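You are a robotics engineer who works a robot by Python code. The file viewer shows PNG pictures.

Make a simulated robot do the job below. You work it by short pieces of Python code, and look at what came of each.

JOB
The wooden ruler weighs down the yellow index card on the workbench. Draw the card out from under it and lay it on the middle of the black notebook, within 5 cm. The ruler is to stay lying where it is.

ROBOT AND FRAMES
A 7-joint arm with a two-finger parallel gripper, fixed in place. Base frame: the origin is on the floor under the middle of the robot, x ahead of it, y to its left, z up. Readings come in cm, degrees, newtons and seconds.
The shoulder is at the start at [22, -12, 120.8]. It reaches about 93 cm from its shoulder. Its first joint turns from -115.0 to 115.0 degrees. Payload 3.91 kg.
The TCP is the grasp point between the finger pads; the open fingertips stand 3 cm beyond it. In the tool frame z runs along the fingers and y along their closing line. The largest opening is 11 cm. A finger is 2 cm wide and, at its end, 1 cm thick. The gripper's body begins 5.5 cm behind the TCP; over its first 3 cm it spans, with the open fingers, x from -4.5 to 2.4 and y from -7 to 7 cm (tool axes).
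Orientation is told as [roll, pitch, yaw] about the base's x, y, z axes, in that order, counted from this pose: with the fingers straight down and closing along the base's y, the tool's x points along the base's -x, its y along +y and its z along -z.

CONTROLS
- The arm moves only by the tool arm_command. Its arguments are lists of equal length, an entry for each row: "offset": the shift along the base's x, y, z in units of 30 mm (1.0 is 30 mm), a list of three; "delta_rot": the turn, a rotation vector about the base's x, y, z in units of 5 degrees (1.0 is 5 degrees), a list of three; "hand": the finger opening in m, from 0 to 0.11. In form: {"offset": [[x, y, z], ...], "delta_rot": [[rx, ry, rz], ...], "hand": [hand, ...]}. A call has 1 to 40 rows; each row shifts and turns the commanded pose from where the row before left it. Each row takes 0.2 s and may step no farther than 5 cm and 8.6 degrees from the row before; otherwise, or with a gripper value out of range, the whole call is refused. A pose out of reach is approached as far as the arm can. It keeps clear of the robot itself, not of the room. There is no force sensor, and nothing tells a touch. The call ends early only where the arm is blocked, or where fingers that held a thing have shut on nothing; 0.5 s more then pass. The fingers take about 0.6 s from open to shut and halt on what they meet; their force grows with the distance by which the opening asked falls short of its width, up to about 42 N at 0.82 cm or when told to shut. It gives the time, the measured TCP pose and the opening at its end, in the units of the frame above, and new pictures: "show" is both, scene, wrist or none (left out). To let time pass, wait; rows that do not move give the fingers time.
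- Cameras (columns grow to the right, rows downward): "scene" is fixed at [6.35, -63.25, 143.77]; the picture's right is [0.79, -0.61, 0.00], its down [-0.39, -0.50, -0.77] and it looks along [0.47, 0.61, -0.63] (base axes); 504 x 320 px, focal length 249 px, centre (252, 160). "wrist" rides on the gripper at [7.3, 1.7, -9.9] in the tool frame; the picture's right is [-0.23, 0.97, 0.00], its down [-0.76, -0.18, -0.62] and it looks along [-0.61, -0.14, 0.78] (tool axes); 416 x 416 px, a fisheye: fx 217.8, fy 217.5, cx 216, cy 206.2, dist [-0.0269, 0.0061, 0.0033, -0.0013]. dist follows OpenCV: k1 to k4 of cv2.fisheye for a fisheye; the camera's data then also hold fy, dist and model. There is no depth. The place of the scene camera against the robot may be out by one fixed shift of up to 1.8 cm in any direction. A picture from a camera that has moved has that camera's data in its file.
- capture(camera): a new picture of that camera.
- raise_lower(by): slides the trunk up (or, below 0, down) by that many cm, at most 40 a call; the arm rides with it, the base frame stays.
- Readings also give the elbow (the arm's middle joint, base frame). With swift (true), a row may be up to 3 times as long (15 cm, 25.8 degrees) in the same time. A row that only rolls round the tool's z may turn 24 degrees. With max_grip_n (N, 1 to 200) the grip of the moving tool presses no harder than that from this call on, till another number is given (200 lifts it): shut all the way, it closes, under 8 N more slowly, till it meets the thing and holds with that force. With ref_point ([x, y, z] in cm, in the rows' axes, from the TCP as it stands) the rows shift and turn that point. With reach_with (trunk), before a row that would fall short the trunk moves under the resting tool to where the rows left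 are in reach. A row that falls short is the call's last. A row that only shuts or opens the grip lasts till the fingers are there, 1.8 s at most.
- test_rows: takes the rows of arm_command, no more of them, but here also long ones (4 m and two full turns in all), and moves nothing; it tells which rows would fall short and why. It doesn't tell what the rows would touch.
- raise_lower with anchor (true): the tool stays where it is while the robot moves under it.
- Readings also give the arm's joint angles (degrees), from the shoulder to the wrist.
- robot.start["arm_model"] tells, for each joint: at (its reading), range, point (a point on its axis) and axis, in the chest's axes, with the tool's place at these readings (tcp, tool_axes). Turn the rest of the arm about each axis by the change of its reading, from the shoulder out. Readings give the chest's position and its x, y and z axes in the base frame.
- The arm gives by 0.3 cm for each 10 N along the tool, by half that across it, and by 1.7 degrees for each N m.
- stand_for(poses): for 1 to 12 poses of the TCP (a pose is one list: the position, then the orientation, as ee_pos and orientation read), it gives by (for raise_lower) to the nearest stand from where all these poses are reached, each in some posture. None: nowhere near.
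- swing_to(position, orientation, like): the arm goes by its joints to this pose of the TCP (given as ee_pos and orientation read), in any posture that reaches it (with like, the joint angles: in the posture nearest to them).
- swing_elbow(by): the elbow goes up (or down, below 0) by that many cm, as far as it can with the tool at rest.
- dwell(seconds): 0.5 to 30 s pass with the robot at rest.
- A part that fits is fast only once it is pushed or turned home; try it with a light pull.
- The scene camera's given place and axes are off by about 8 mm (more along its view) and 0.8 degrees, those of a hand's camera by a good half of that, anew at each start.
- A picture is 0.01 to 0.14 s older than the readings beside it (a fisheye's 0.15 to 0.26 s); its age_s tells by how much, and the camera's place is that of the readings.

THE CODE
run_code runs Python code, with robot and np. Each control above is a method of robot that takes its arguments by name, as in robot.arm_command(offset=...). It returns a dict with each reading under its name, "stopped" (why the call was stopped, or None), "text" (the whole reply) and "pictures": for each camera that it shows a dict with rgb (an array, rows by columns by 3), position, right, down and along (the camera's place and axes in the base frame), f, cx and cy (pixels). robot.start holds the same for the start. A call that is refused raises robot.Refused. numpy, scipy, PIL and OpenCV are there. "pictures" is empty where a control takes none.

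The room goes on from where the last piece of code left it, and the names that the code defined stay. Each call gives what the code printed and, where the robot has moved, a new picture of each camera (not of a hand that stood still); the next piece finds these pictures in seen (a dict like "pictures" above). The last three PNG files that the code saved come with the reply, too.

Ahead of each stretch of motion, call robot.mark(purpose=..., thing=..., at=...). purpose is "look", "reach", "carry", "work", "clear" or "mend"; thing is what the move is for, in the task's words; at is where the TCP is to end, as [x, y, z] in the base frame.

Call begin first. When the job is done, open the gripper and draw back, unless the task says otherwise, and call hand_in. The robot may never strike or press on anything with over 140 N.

Request:
begin()

```text
The code runs in /workdir/runs/start0.
clock: 0.0
ee_pos: [51.79, 2.37, 109.22]
orientation: [-0.1, 0.0, 0.0]
width: 10.98
joint angles: [-7.2, 14.4, 20.7, 135.9, -9.8, 31.0, 35.6]
elbow: [34.66, -8.88, 156.91]
trunk travel left (down, up): [-78.3, 20.7]
chest position: [22.15, -0.07, 120.84]
chest axes: [[1.0, 0.0004, -0.0008], [-0.0004, 1.0, 0.0003], [0.0008, -0.0003, 1.0]]
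at 0 s; pictures: scene, wrist
```

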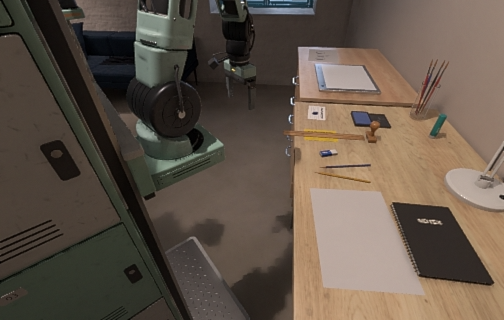

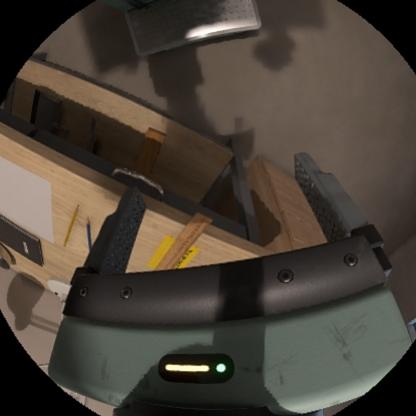

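```python
from PIL import Image
import cv2
s=robot.start
print(s.keys())
for k,v in s.items():
    if k not in('pictures',): print(k,v)
for c,p in s['pictures'].items():
    print(c,{k:v for k,v in p.items() if k!='rgb'})
def crop(p,box,sc,name):
    im=Image.fromarray(np.asarray(p['rgb']).astype('uint8')).crop(box)
    im=im.resize((im.width*sc,im.height*sc),Image.BICUBIC); im.save(name)
P=s['pictures']
crop(P['scene'],(270,95,410,185),8,'a.png')
crop(P['wrist'],(110,180,270,290),7,'b.png')
crop(P['scene'],(0,0,504,320),3,'c.png')
```

```text
dict_keys(['stopped', 'text', 'clock', 'ee_pos', 'orientation', 'width', 'joint angles', 'elbow', 'trunk travel left (down, up)', 'chest position', 'chest axes', 'pictures', 'arm_model'])
stopped None
text clock: 0.0
ee_pos: [51.79, 2.37, 109.22]
orientation: [-0.1, 0.0, 0.0]
width: 10.98
joint angles: [-7.2, 14.4, 20.7, 135.9, -9.8, 31.0, 35.6]
elbow: [34.66, -8.88, 156.91]
trunk travel left (down, up): [-78.3, 20.7]
chest position: [22.15, -0.07, 120.84]
chest axes: [[1.0, 0.0004, -0.0008], [-0.0004, 1.0, 0.0003], [0.0008, -0.0003, 1.0]]
clock 0.0
ee_pos [51.79, 2.37, 109.22]
orientation [-0.1, 0.0, 0.0]
width 10.98
joint angles [-7.2, 14.4, 20.7, 135.9, -9.8, 31.0, 35.6]
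elbow [34.66, -8.88, 156.91]
trunk travel left (down, up) [-78.3, 20.7]
chest position [22.15, -0.07, 120.84]
chest axes [[1.0, 0.0004, -0.0008], [-0.0004, 1.0, 0.0003], [0.0008, -0.0003, 1.0]]
arm_model {'at': [-7.16, 14.39, 20.66, 135.85, -9.83, 31.03, 35.64], 'range': [[-112.0, 112.0], [-18.0, 155.0], [-147.0, 147.0], [2.0, 147.0], [-164.0, 164.0], [-115.0, 115.0], [-172.0, 172.0]], 'point': [[-0.09, -11.96, -9.96], [-0.09, -11.96, 0.04], [2.72, -11.6, 11.13], [12.54, -9.0, 36.13], [20.07, -4.41, 28.79], [29.72, 2.49, 9.07], [29.72, 2.49, 2.07]], 'axis': [[0.0008, -0.0003, -1.0], [-0.1247, 0.9922, -0.0004], [0.2458, 0.0313, 0.9688], [-0.4557, 0.8859, 0.087], [0.4195, 0.3, -0.8568], [-0.583, 0.8124, -0.001], [0.0007, -0.0007, -1.0]], 'slides': [False, False, False, False, False, False, False], 'tcp': [29.73, 2.48, -11.43], 'tool_axes': [[-1.0, -0.0004, -0.0007], [-0.0004, 1.0, -0.0007], [0.0007, -0.0007, -1.0]]}
scene {'position': array([  6.35, -63.25, 143.77]), 'right': array([ 0.7911, -0.6117,  0.    ]), 'down': array([-0.387 , -0.5005, -0.7745]), 'along': array([ 0.4737,  0.6127, -0.6326]), 'f': 248.9, 'cx': 252.0, 'cy': 160.0, 'age_s': 0.033}
wrist {'position': array([ 44.59,   4.1 , 119.17]), 'right': array([ 0.2274,  0.9738, -0.0011]), 'down': array([ 0.7615, -0.1771,  0.6236]), 'along': array([ 0.607 , -0.1426, -0.7817]), 'f': 217.8, 'cx': 216.0, 'cy': 206.2, 'fy': 217.5, 'dist': array([-0.0269,  0.0061,  0.0033, -0.0013]), 'model': 'fisheye', 'age_s': 0.244}
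at 0 s; pictures: a.png, b.png, c.png
```

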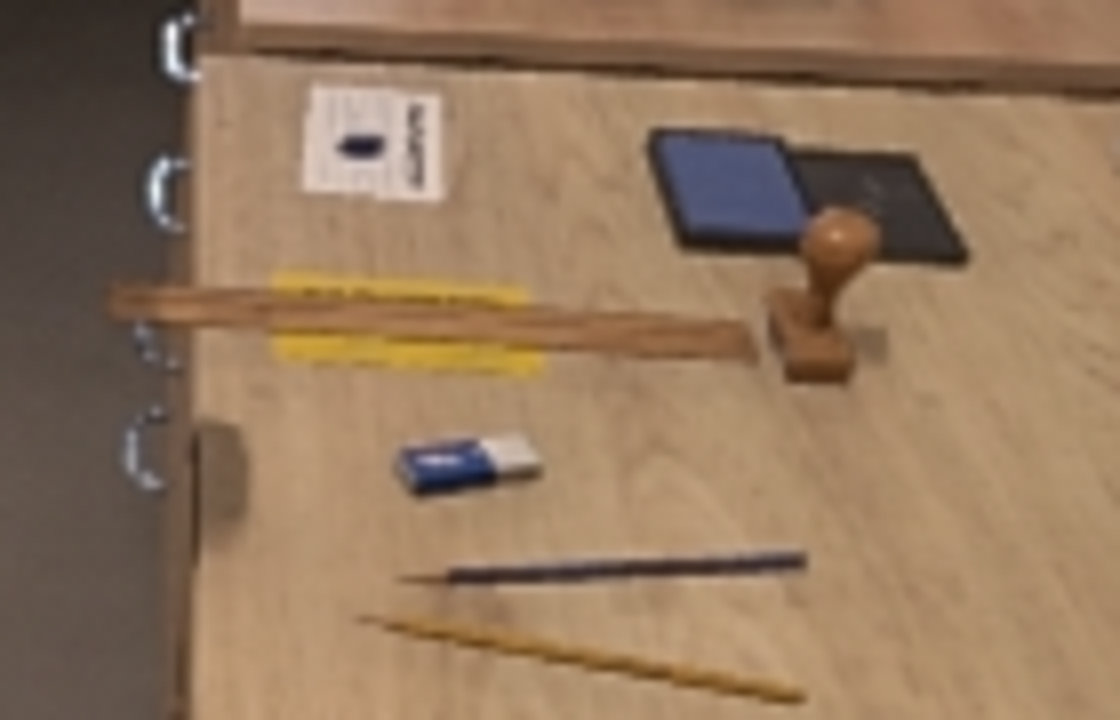

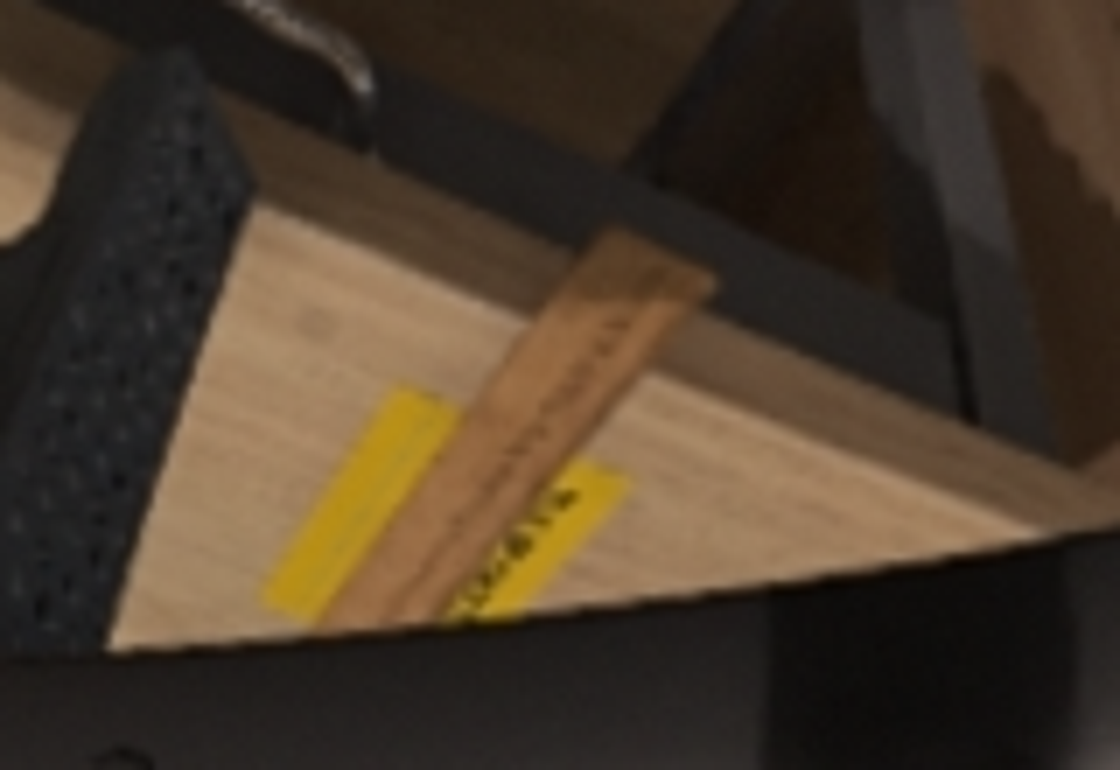

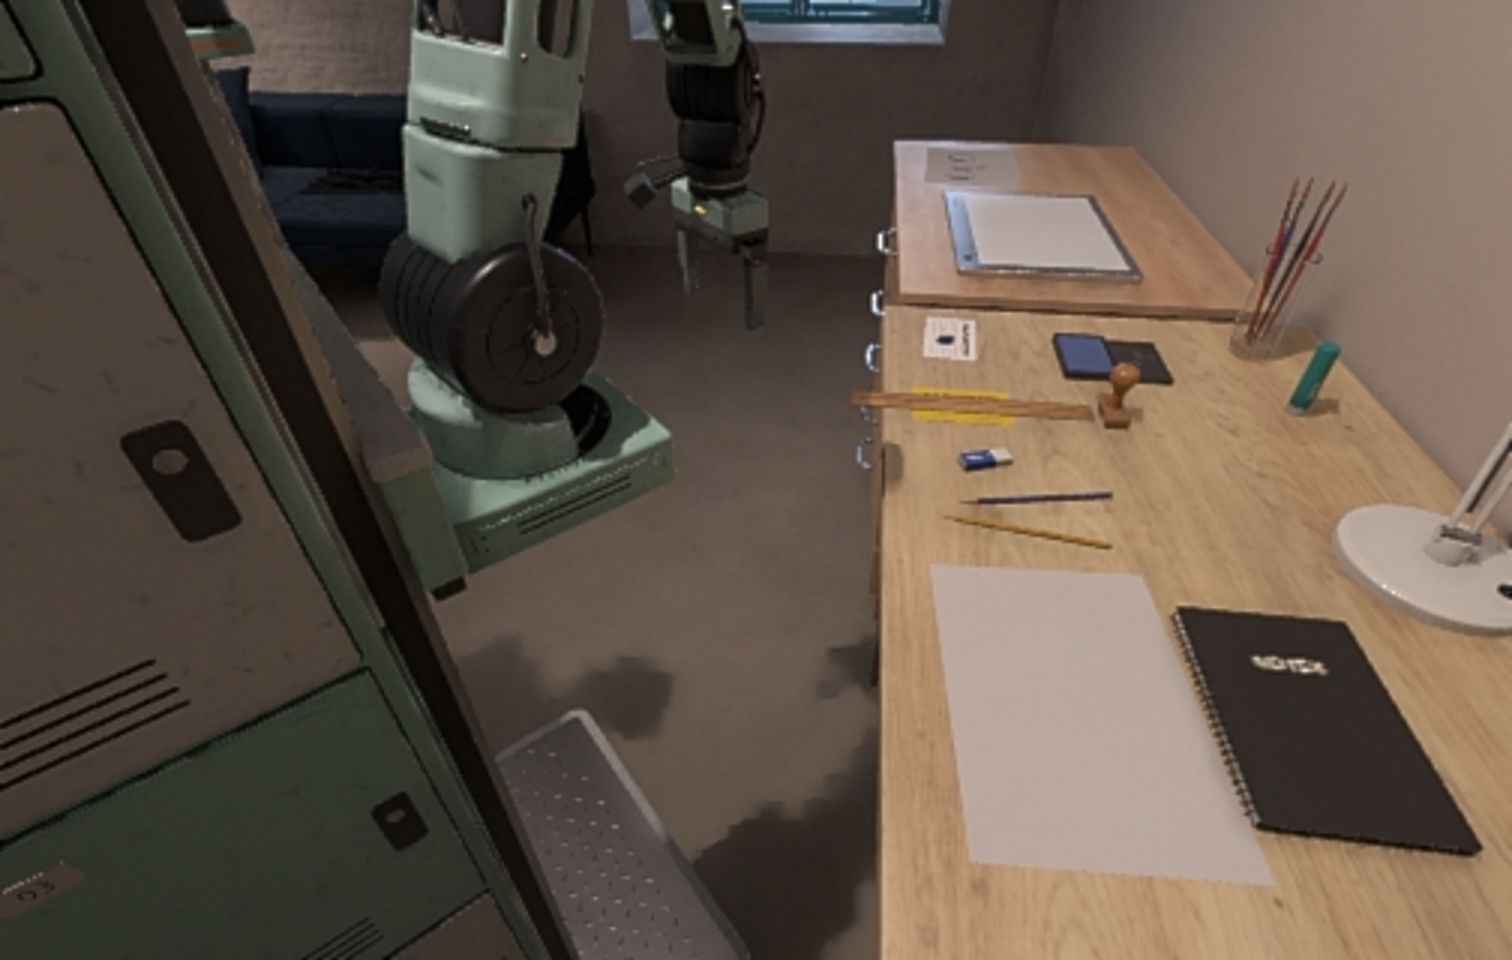

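```python
def ray(p,u,v):
    if p.get('model')=='fisheye':
        K=np.array([[p['f'],0,p['cx']],[0,p['fy'],p['cy']],[0,0,1.]])
        xd=(u-p['cx'])/p['f']; yd=(v-p['cy'])/p['fy']; td=np.hypot(xd,yd); k=p['dist']; t=td
        for _ in range(30): t=td/(1+k[0]*t**2+k[1]*t**4+k[2]*t**6+k[3]*t**8)
        d=np.array([np.sin(t)*xd/td,np.sin(t)*yd/td,np.cos(t)])
    else:
        d=np.array([(u-p['cx'])/p['f'],(v-p['cy'])/p['f'],1.])
    w=d[0]*np.array(p['right'])+d[1]*np.array(p['down'])+d[2]*np.array(p['along'])
    return np.array(p['position'],float),w/np.linalg.norm(w)
def proj(p,X):
    X=np.asarray(X,float); d=X-np.array(p['position'])
    x=d@np.array(p['right']);y=d@np.array(p['down']);z=d@np.array(p['along'])
    if p.get('model')=='fisheye':
        r=np.hypot(x,y);t=np.arctan2(r,z);k=p['dist'];td=t*(1+k[0]*t**2+k[1]*t**4+k[2]*t**6+k[3]*t**8)
        return np.stack([p['cx']+p['f']*td*x/r,p['cy']+p['fy']*td*y/r],-1)
    return np.stack([p['cx']+p['f']*x/z,p['cy']+p['f']*y/z],-1)
def tri(*rs):
    A=np.zeros((3,3));b=np.zeros(3)
    for o,d in rs:
        M=np.eye(3)-np.outer(d,d);A+=M;b+=M@o
    X=np.linalg.solve(A,b)
    return X,[np.linalg.norm(np.cross(X-o,d)) for o,d in rs]
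def onz(p,u,v,z):
    o,d=ray(p,u,v);return o+d*(z-o[2])/d[2]
np.set_printoptions(precision=2,suppress=True)
S0=P['scene'];W0=P['wrist']
sa=lambda x,y:(270+x/8-.5,95+y/8-.5)
wb=lambda x,y:(110+x/7-.5,180+y/7-.5)
pairs={'card near -y':((272,360),(399,382)),'card near +y':((273,270),(633,477)),'card far -y':((551,378),(261,600)),'ruler end -y':((106,318),(612,224)),'ruler end +y':((110,284),(718,276))}
for k,(a,b) in pairs.items():
    print(k,*tri(ray(S0,*sa(*a)),ray(W0,*wb(*b))))
crop(W0,(0,130,140,310),6,'a.png')
```

```text
card near -y [ 71.58 -12.32  89.26] [np.float64(0.7167844036087744), np.float64(0.7167844036087935)]
card near +y [77.06 -6.97 89.43] [np.float64(0.4696375709405396), np.float64(0.4696375709405015)]
card far -y [ 80.91 -21.53  89.29] [np.float64(0.6401936646713192), np.float64(0.6401936646712995)]
ruler end -y [67.57 -4.79 89.19] [np.float64(0.5622954120079933), np.float64(0.5622954120079943)]
ruler end +y [69.9  -2.59 89.2 ] [np.float64(0.5619710765400806), np.float64(0.5619710765400644)]
at 0 s; pictures: a.png
```

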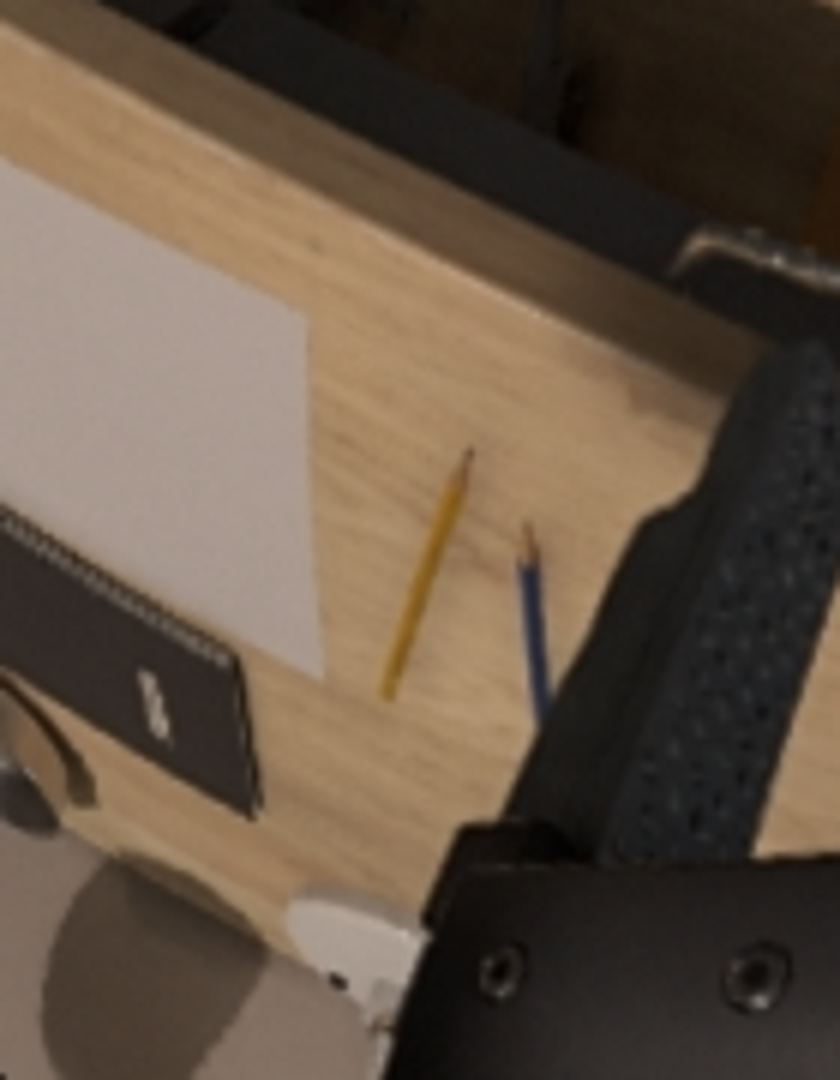

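```python
sc=lambda x,y:(x/3-.5,y/3-.5)
wa=lambda x,y:(x/6-.5,130+y/6-.5)
for k,(a,b) in {'paper1':((931,565),(307,316)),'paper2':((1142,575),(326,683)),'nb1':((1176,606),(238,652)),'nb2':((1345,622),(256,818)),'ypen':((1112,547),(387,698))}.items():
    print(k,*tri(ray(S0,*sc(*a)),ray(W0,*wa(*b))))
def ortho(p,z,xr,yr,res,name=None,O=np.zeros(2),ex=np.array([1.,0]),ey=np.array([0,1.]),grid=5):
    xs=np.arange(xr[0],xr[1],res);ys=np.arange(yr[1],yr[0],-res)
    A,B=np.meshgrid(xs,ys)
    XY=O+A[...,None]*ex+B[...,None]*ey
    X=np.concatenate([XY,np.full(A.shape+(1,),z)],-1)
    uv=proj(p,X).astype('float32')
    im=cv2.remap(np.asarray(p['rgb']).astype('uint8'),uv[...,0],uv[...,1],cv2.INTER_CUBIC)
    im=np.ascontiguousarray(im)
    if grid:
        ov=im.copy()
        for x in np.arange(np.ceil(xr[0]/grid)*grid,xr[1],grid):
            c=int(round((x-xr[0])/res));cv2.line(ov,(c,0),(c,im.shape[0]),(0,255,255),1)
        for y in np.arange(np.ceil(yr[0]/grid)*grid,yr[1],grid):
            r=int(round((yr[1]-y)/res));cv2.line(ov,(0,r),(im.shape[1],r),(0,255,255),1)
        im=cv2.addWeighted(ov,.25,im,.75,0)
        for x in np.arange(np.ceil(xr[0]/grid)*grid,xr[1],grid):
            c=int(round((x-xr[0])/res));cv2.putText(im,'%g'%x,(c+2,12),0,.45,(255,255,255),1)
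        for y in np.arange(np.ceil(yr[0]/grid)*grid,yr[1],grid):
            r=int(round((yr[1]-y)/res));cv2.putText(im,'%g'%y,(2,r-2),0,.45,(255,255,255),1)
    if name: Image.fromarray(im).save(name)
    return im
ortho(S0,89.3,(20,125),(-90,20),.1,'a.png');ortho(W0,89.3,(20,125),(-90,20),.1,'b.png');
```

```text
paper1 [ 53.52 -31.87  89.42] [np.float64(0.586645089465501), np.float64(0.5866450894654993)]
paper2 [ 69.14 -45.72  89.68] [np.float64(0.706245666308414), np.float64(0.7062456663084008)]
nb1 [ 66.65 -50.13  90.25] [np.float64(0.2732634715861229), np.float64(0.27326347158617487)]
nb2 [ 77.02 -60.71  90.82] [np.float64(0.6423362352207296), np.float64(0.642336235220755)]
ypen [ 70.11 -41.72  90.  ] [np.float64(0.7697649979014128), np.float64(0.7697649979014155)]
at 0 s; pictures: a.png, b.png
```

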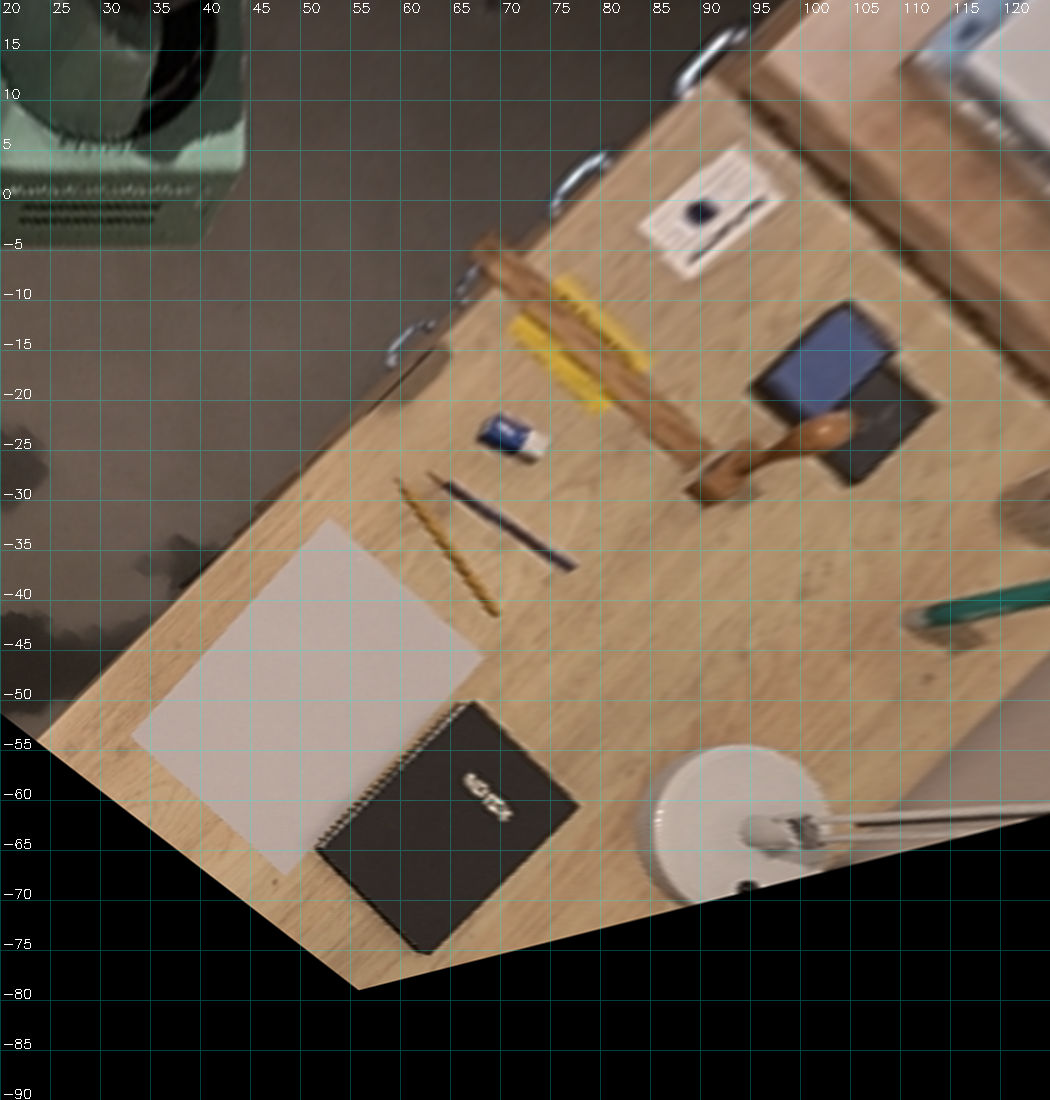

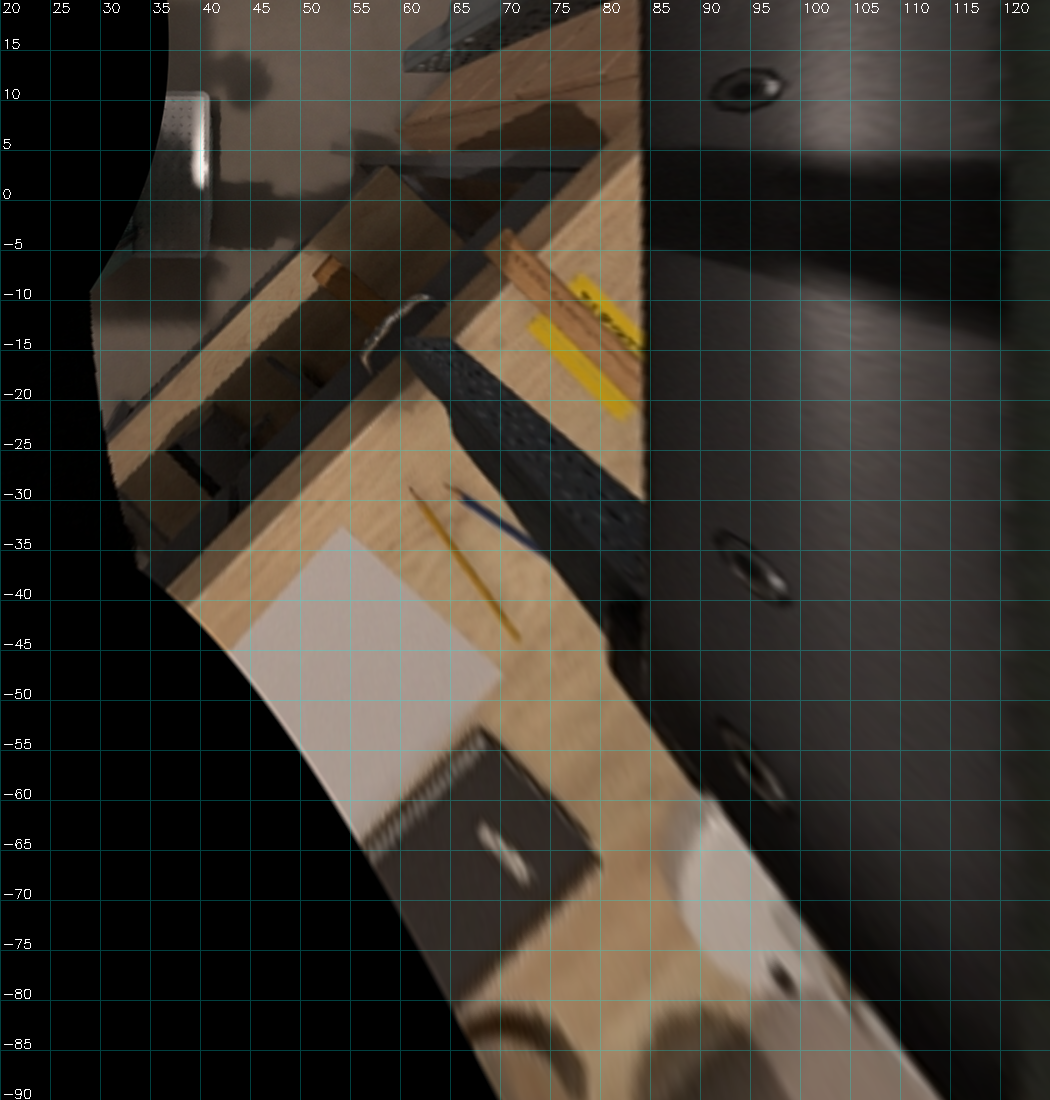

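```python
from scipy.spatial.transform import Rotation as Rot
crop(W0,(270,135,400,265),7,'a.png');crop(W0,(60,165,190,295),7,'b.png');crop(S0,(195,30,275,120),10,'c.png')
R0=np.diag([-1.,1,-1])
def Rtool(o): return Rot.from_euler('xyz',o,degrees=True).as_matrix()@R0
def ori(R): return Rot.from_matrix(R@R0.T).as_euler('xyz',degrees=True)
T=np.array(s['ee_pos']);R=Rtool(s['orientation'])
for y in (5.49,6.49,-5.49,-6.49):
    for x in (1,-1):
        print(x,y,proj(W0,T+R@np.array([x,y,3])))
print(robot.stand_for(poses=[[77,-17,92.5,0,0,-45],[64,-12,92.5,0,0,-45]])['text'])
n=np.array([1,-1,0])/2**.5;e=np.array([1,1,0])/2**.5;Z=np.array([0,0,1.])
for sg in (1,-1):
  for pit,pos in ((0,[62,-11,89.5]),(10,[62,-11,90]),(45,[58,-57,100])):
    z=n*np.cos(np.radians(pit))-Z*np.sin(np.radians(pit));x=sg*e;y=np.cross(z,x)
    o=ori(np.stack([x,y,z],1));print(sg,pit,o,robot.stand_for(poses=[list(pos)+o.tolist()])['text'])
```

```text
1 5.49 [292.72 145.5 ]
-1 5.49 [294.07 170.96]
1 6.49 [306.42 143.51]
-1 6.49 [306.92 168.81]
1 -5.49 [138.33 177.61]
-1 -5.49 [148.77 199.1 ]
1 -6.49 [126.99 180.68]
-1 -6.49 [137.77 201.52]
by: 0.0
1 0 [  90.    0. -135.] by: 0.0
1 10 [  80.    0. -135.] by: 0.0
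1 45 [  45.    0. -135.] by: 0.0
-1 0 [-90.   0.  45.] by: 0.0
-1 10 [-80.   0.  45.] by: 0.0
-1 45 [-45.   0.  45.] by: 0.0
at 0 s; pictures: scene, wrist, a.png, b.png, c.png
```

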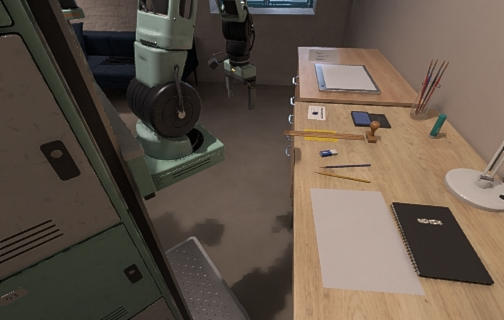

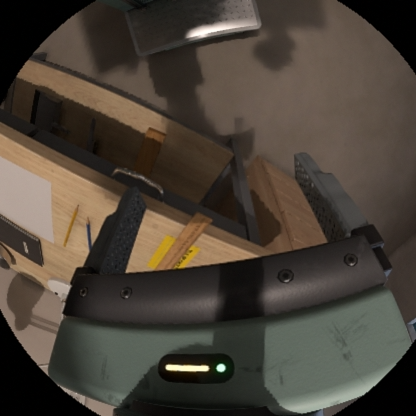

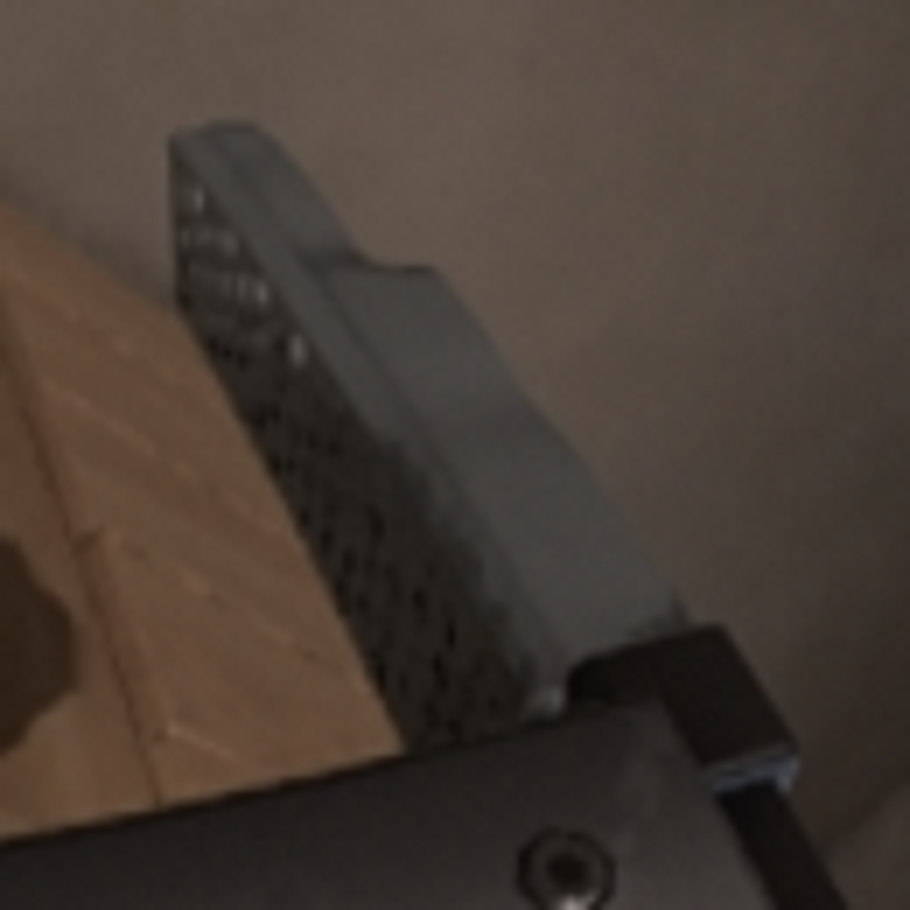

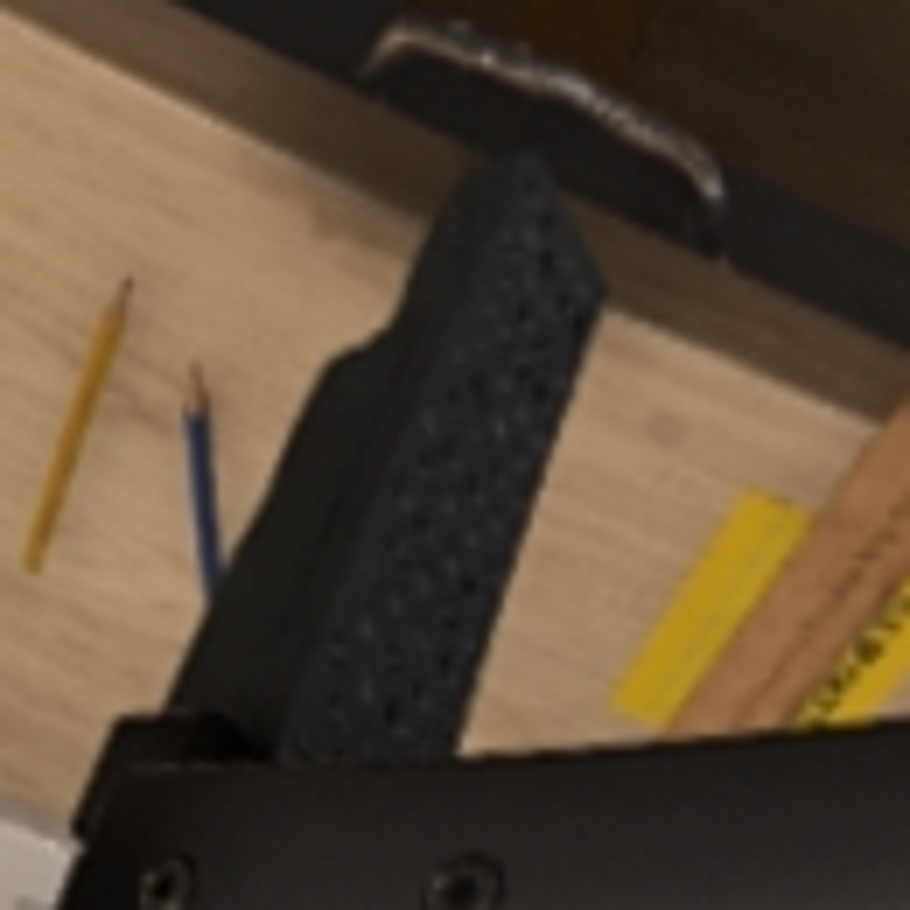

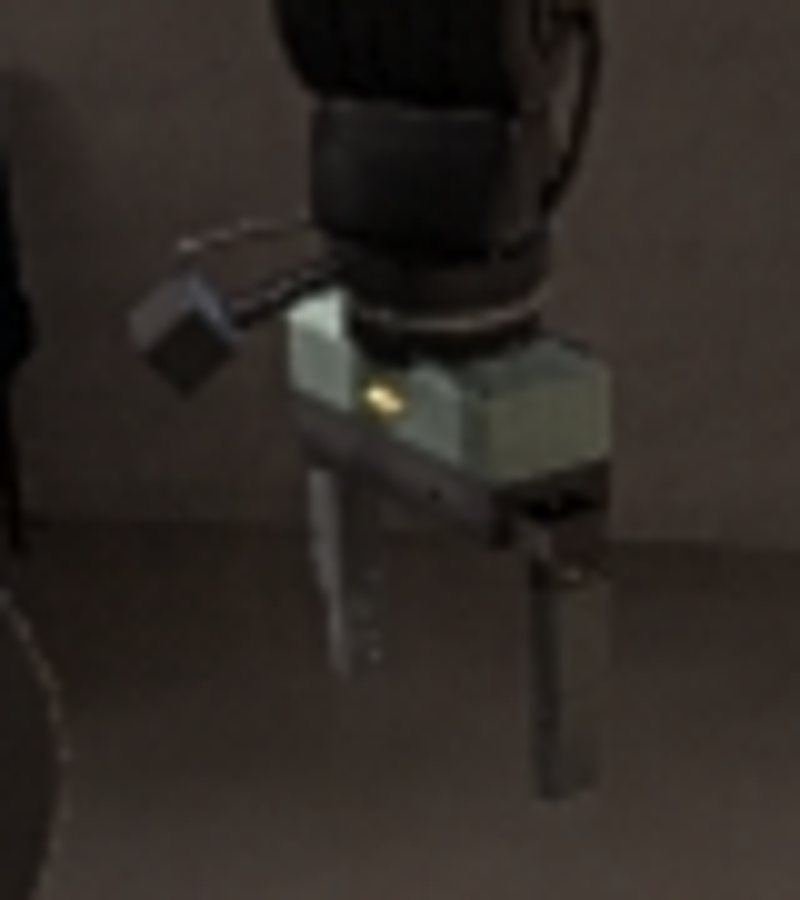

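```python
cur={'p':np.array(s['ee_pos'],float),'R':Rtool([0,0,0]),'w':0.11}
log=[]
def rows_to(p0,R0_,w0,p1,R1,w1,N,ease=True):
    t=np.linspace(0,1,N+1); f=(1-np.cos(np.pi*t))/2 if ease else t
    rv=Rot.from_matrix(R1@R0_.T).as_rotvec(degrees=True); d=np.diff(f)
    return ([((np.array(p1)-p0)*k/3).tolist() for k in d],[(rv*k/5).tolist() for k in d],[float(w0+(w1-w0)*k) for k in f[1:]])
def rep(r):
    log.append(r); print(r['stopped'],r['ee_pos'],r['orientation'],r['width'],r['joint angles'],r['clock'],'cmd',cur['p'],ori(cur['R']))
def go(p,R=None,w=None,N=10,ease=True,**kw):
    R=cur['R'] if R is None else R; w=cur['w'] if w is None else w
    o,dr,h=rows_to(cur['p'],cur['R'],cur['w'],p,R,w,N,ease)
    r=robot.arm_command(offset=o,delta_rot=dr,hand=[min(.11,max(0,x)) for x in h],**kw)
    cur.update(p=np.array(p,float),R=R,w=w); rep(r); return r
tgt=[76.3,-15.6,99.0]
robot.mark(purpose='reach',thing='yellow index card',at=tgt)
r=go(tgt,Rtool([0,0,-45]),0.0,N=14)
```

```text
None [76.49, -15.61, 99.0] [-0.3, 0.1, -44.7] 0.0 [5.9, 47.4, 3.1, 94.5, -3.9, 38.5, 44.0] 3.8 cmd [ 76.3 -15.6  99. ] [  0.   0. -45.]
at 4 s; pictures: scene, wrist
```

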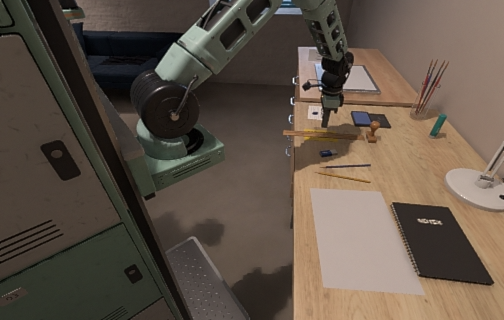

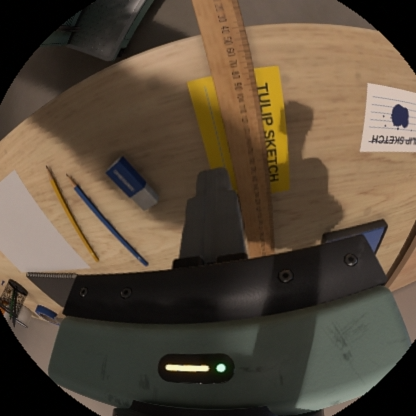

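```python
W1=seen['wrist'];S1=seen['scene']
print({k:v for k,v in W1.items() if k!='rgb'})
print(r['text'])
crop(W1,(170,55,310,215),7,'a.png');crop(W1,(0,140,170,300),6,'b.png');crop(S1,(270,75,410,165),8,'c.png')
```

```text
{'position': array([ 72.49,  -9.15, 108.97]), 'right': array([ 0.85,  0.53, -0.01]), 'down': array([ 0.42, -0.66,  0.62]), 'along': array([ 0.33, -0.53, -0.78]), 'f': 217.8, 'cx': 216.0, 'cy': 206.2, 'fy': 217.5, 'dist': array([-0.03,  0.01,  0.  , -0.  ]), 'model': 'fisheye', 'age_s': 0.244}
clock: 3.8
ee_pos: [76.49, -15.61, 99.0]
orientation: [-0.3, 0.1, -44.7]
width: 0.0
joint angles: [5.9, 47.4, 3.1, 94.5, -3.9, 38.5, 44.0]
elbow: [52.53, -15.09, 143.95]
joints allow a turn about the tool's z of: [170.0, -260.0]
trunk travel left (down, up): [-78.3, 20.7]
chest position: [22.2, -0.11, 120.84]
chest axes: [[1.0, 0.0, -0.0011], [0.0, 1.0, 0.0006], [0.0011, -0.0006, 1.0]]
at 4 s; pictures: a.png, b.png, c.png
```

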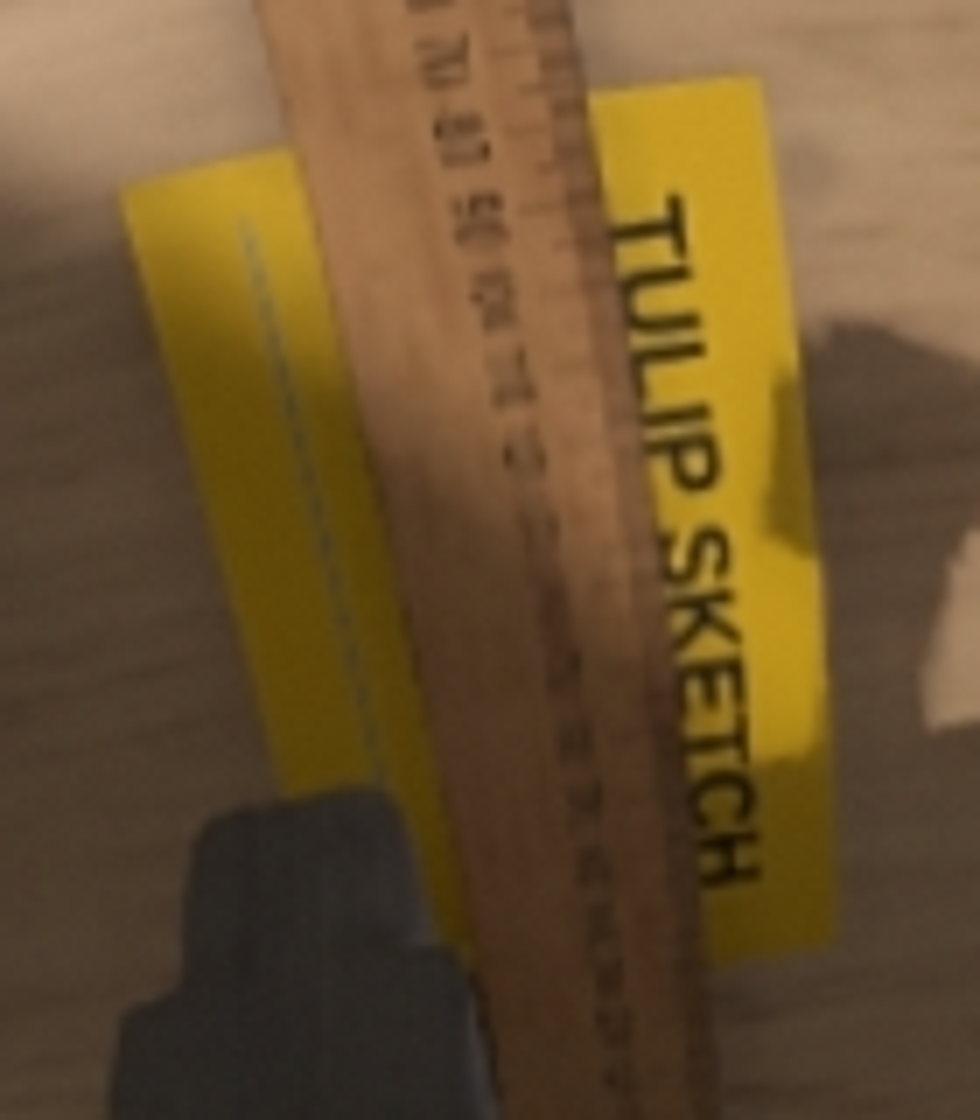

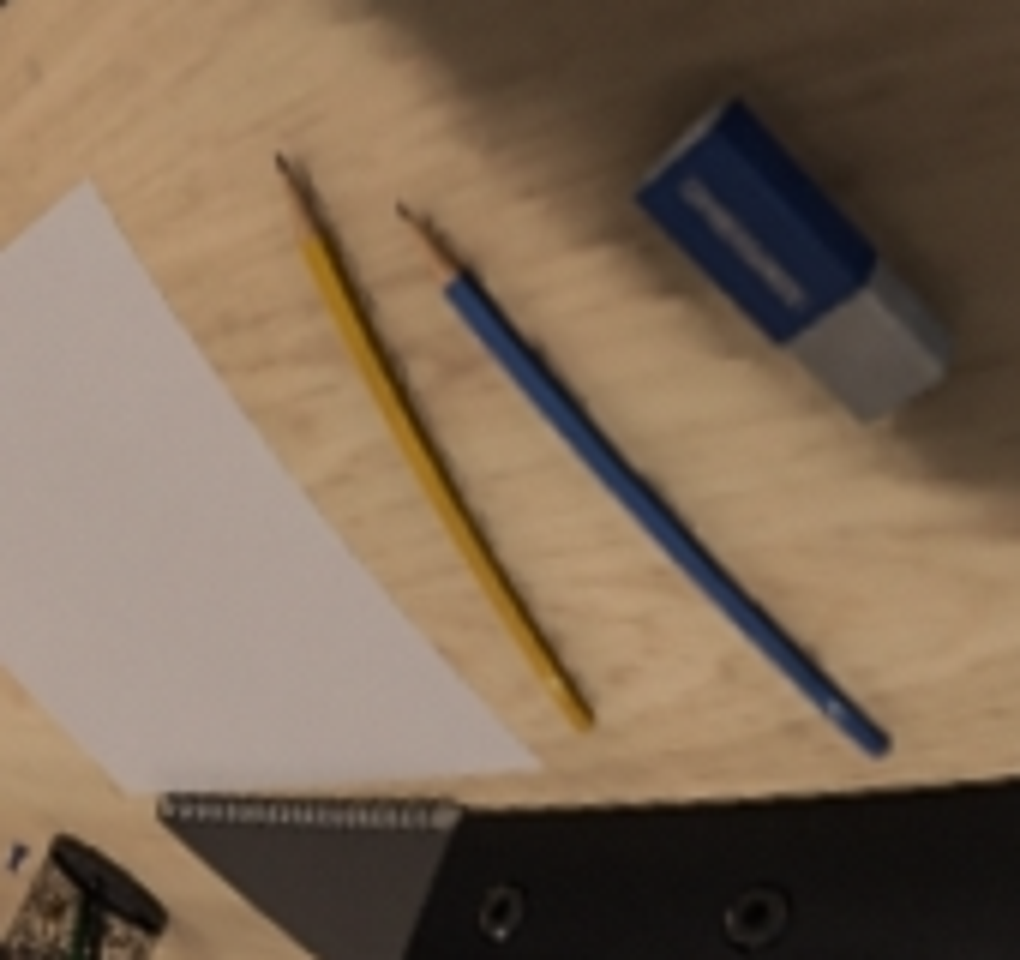

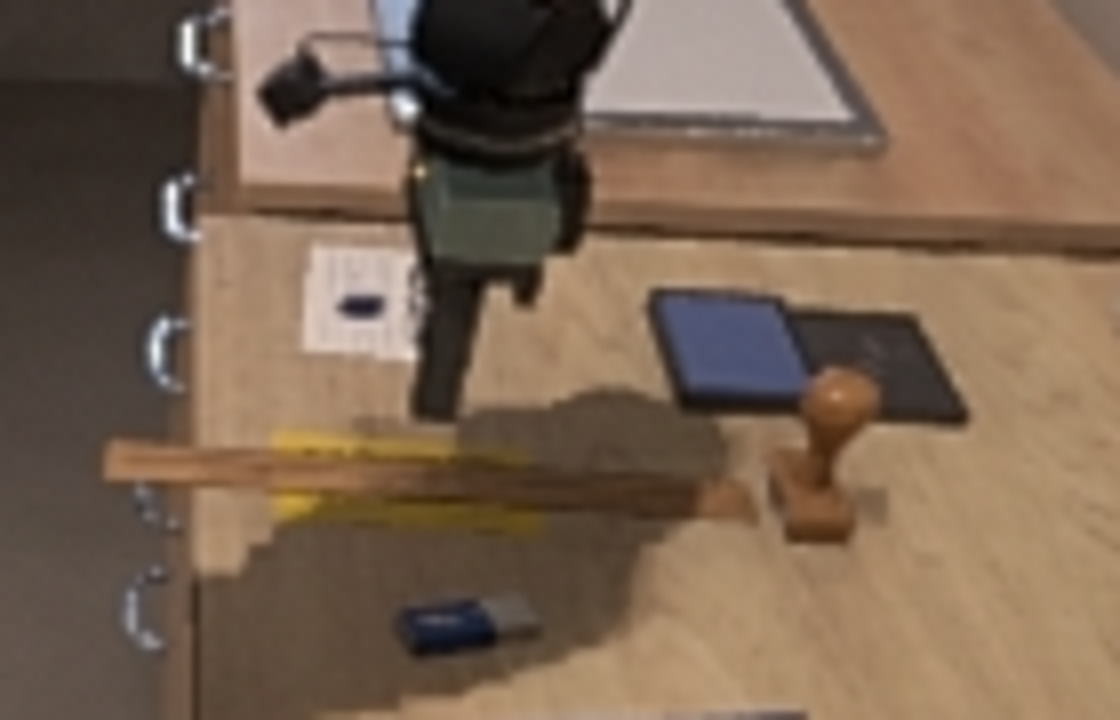

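```python
from scipy.optimize import least_squares
def frame(p):
    M=np.stack([p['right'],p['down'],p['along']],1);U,_,Vt=np.linalg.svd(M);return U@Vt
Rc_t=Rtool(s['orientation']).T@frame(W0); 
Rc_t=Rot.from_matrix([Rc_t,Rtool(r['orientation']).T@frame(W1)]).mean().as_matrix()
pc_t=(frame(W0)@Rc_t.T).T@(W0['position']-np.array(s['ee_pos']));print(pc_t,(frame(W1)@Rc_t.T).T@(W1['position']-np.array(r['ee_pos'])))
def toolpose(p):
    R=frame(p)@Rc_t.T; return p['position']-R@pc_t,R
def corr(p,x):
    q=dict(p);F=frame(p);q['position']=p['position']+F@x[:3];F2=F@Rot.from_rotvec(x[3:6],degrees=True).as_matrix()
    q['right'],q['down'],q['along']=F2.T;return q
w1a=lambda x,y:(170+x/7-.5,55+y/7-.5); w1b=lambda x,y:(x/6-.5,140+y/6-.5)
pts={'c1':[(S0,sa(272,360)),(W0,wb(399,382)),(W1,w1a(118,186))],
'c2':[(S0,sa(273,270)),(W0,wb(633,477)),(W1,w1a(763,73))],
'c3':[(S0,sa(551,378)),(W0,wb(261,600))],
'c4':[(S0,sa(532,286)),(W1,w1a(838,948))],
'p1':[(S0,sc(931,565)),(W0,wa(307,316)),(W1,w1b(88,177))],
'p2':[(S0,sc(1142,575)),(W0,wa(326,683)),(W1,w1b(546,767))],
'p3':[(S0,sc(1274,885)),(W1,w1b(130,795))]}
fing=[(W0,(1,5.49,3),(293.8,154.2)),(W0,(-1,5.49,3),(294.6,178.5)),(W0,(1,-5.49,3),(135.9,186.2)),(W0,(-1,-5.49,3),(146.4,205.9)),(W1,(1,0,3),w1a(292,795))]
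sf=[(W1,(0,-1,3),(270+436/8-.5,75+421/8-.5)),(W0,(0,-6.4,3),(195+570/10-.5,30+797/10-.5))]
def res(x,tipfree=True):
    xw,xs,z,dt=x[:6],x[6:12],x[12],x[13];o=[]
    for i,(k,ob) in enumerate(pts.items()):
        X=np.r_[x[14+2*i:16+2*i],z]
        for p,uv in ob: o+=list((proj(corr(p,xw if 'dist' in p else xs),X)-uv)/.5)
    for p,t,uv in fing:
        T,R=toolpose(p);o+=list((proj(corr(p,xw),T+R@(np.array(t)+[0,0,dt]))-uv)/.8)
    for p,t,uv in sf:
        T,R=toolpose(p);o+=list((proj(corr(S0,xs),T+R@(np.array(t)+[0,0,dt]))-uv)/.7)
    o+=list(xw[:3]/.3)+list(xw[3:]/.3)+list(xs[:3]/1.)+list(xs[3:]/.6)+[dt/.15]
    return np.array(o)
def fit():
    x0=np.r_[np.zeros(12),89,0,np.concatenate([onz(ob[-1][0],*ob[-1][1],89)[:2] for ob in pts.values()])]
    f=least_squares(res,x0);x=f.x;sd=np.sqrt(np.diag(np.linalg.inv(f.jac.T@f.jac)))
    print('w',x[:6],'s',x[6:12],'z',x[12],sd[12],'dt',x[13],'cost',f.cost);print(f.fun);print(x[14:].reshape(-1,2));return x
x=fit();Q=x[14:].reshape(-1,2)
print([np.linalg.norm(Q[i]-Q[j]) for i,j in((0,1),(2,3),(0,2),(1,3),(4,5),(5,6))])
XW,XS,ZT=x[:6],x[6:12],x[12]
O=np.array([72.,-7.])
ortho(corr(W1,XW),ZT,(-7,30),(-18,15),.035,'a.png',O,n[:2],e[:2],grid=2);ortho(corr(S0,XS),ZT,(-7,30),(-18,15),.035,'b.png',O,n[:2],e[:2],grid=2);ortho(corr(W0,XW),ZT,(-7,30),(-18,15),.035,'c.png',O,n[:2],e[:2],grid=2);
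```

```text
[ 7.19  1.71 -9.96] [ 7.42  1.73 -9.96]
w [-0.08 -0.56  0.17 -0.13  0.56 -0.08] s [ 0.69 -2.03  0.66 -0.34 -0.61  0.  ] z 90.1284544054635 0.18102479342494154 dt -0.09464181789971361 cost 14.567899036691369
[ 1.06 -0.39 -0.17 -0.54  0.08 -0.15 -0.18  0.78  1.8   0.62 -0.64  0.37
 -0.32 -0.55 -0.35  0.27 -0.56  1.06  0.17  0.16 -0.36 -0.3  -0.08  0.07
 -0.06  0.2  -0.35  0.17  0.16 -0.23  0.02  0.45  0.44 -0.22 -0.13 -0.73
 -0.12 -0.96 -0.05  0.56 -0.06 -1.31  0.27  0.88 -0.21  0.05 -0.04  0.11
  0.26 -0.86 -0.25 -1.87  0.58 -0.44  1.87 -0.26  0.69 -2.03  0.66 -0.57
 -1.02  0.   -0.63]
[[ 71.1  -11.56]
 [ 76.48  -6.16]
 [ 80.24 -20.46]
 [ 85.49 -15.17]
 [ 53.67 -30.49]
 [ 69.17 -44.3 ]
 [ 49.62 -66.14]]
[np.float64(7.621343583289324), np.float64(7.450207751791333), np.float64(12.758531560529573), np.float64(12.736107410375075), np.float64(20.75086085442454), np.float64(29.315084913675616)]
at 4 s; pictures: a.png, b.png, c.png
```

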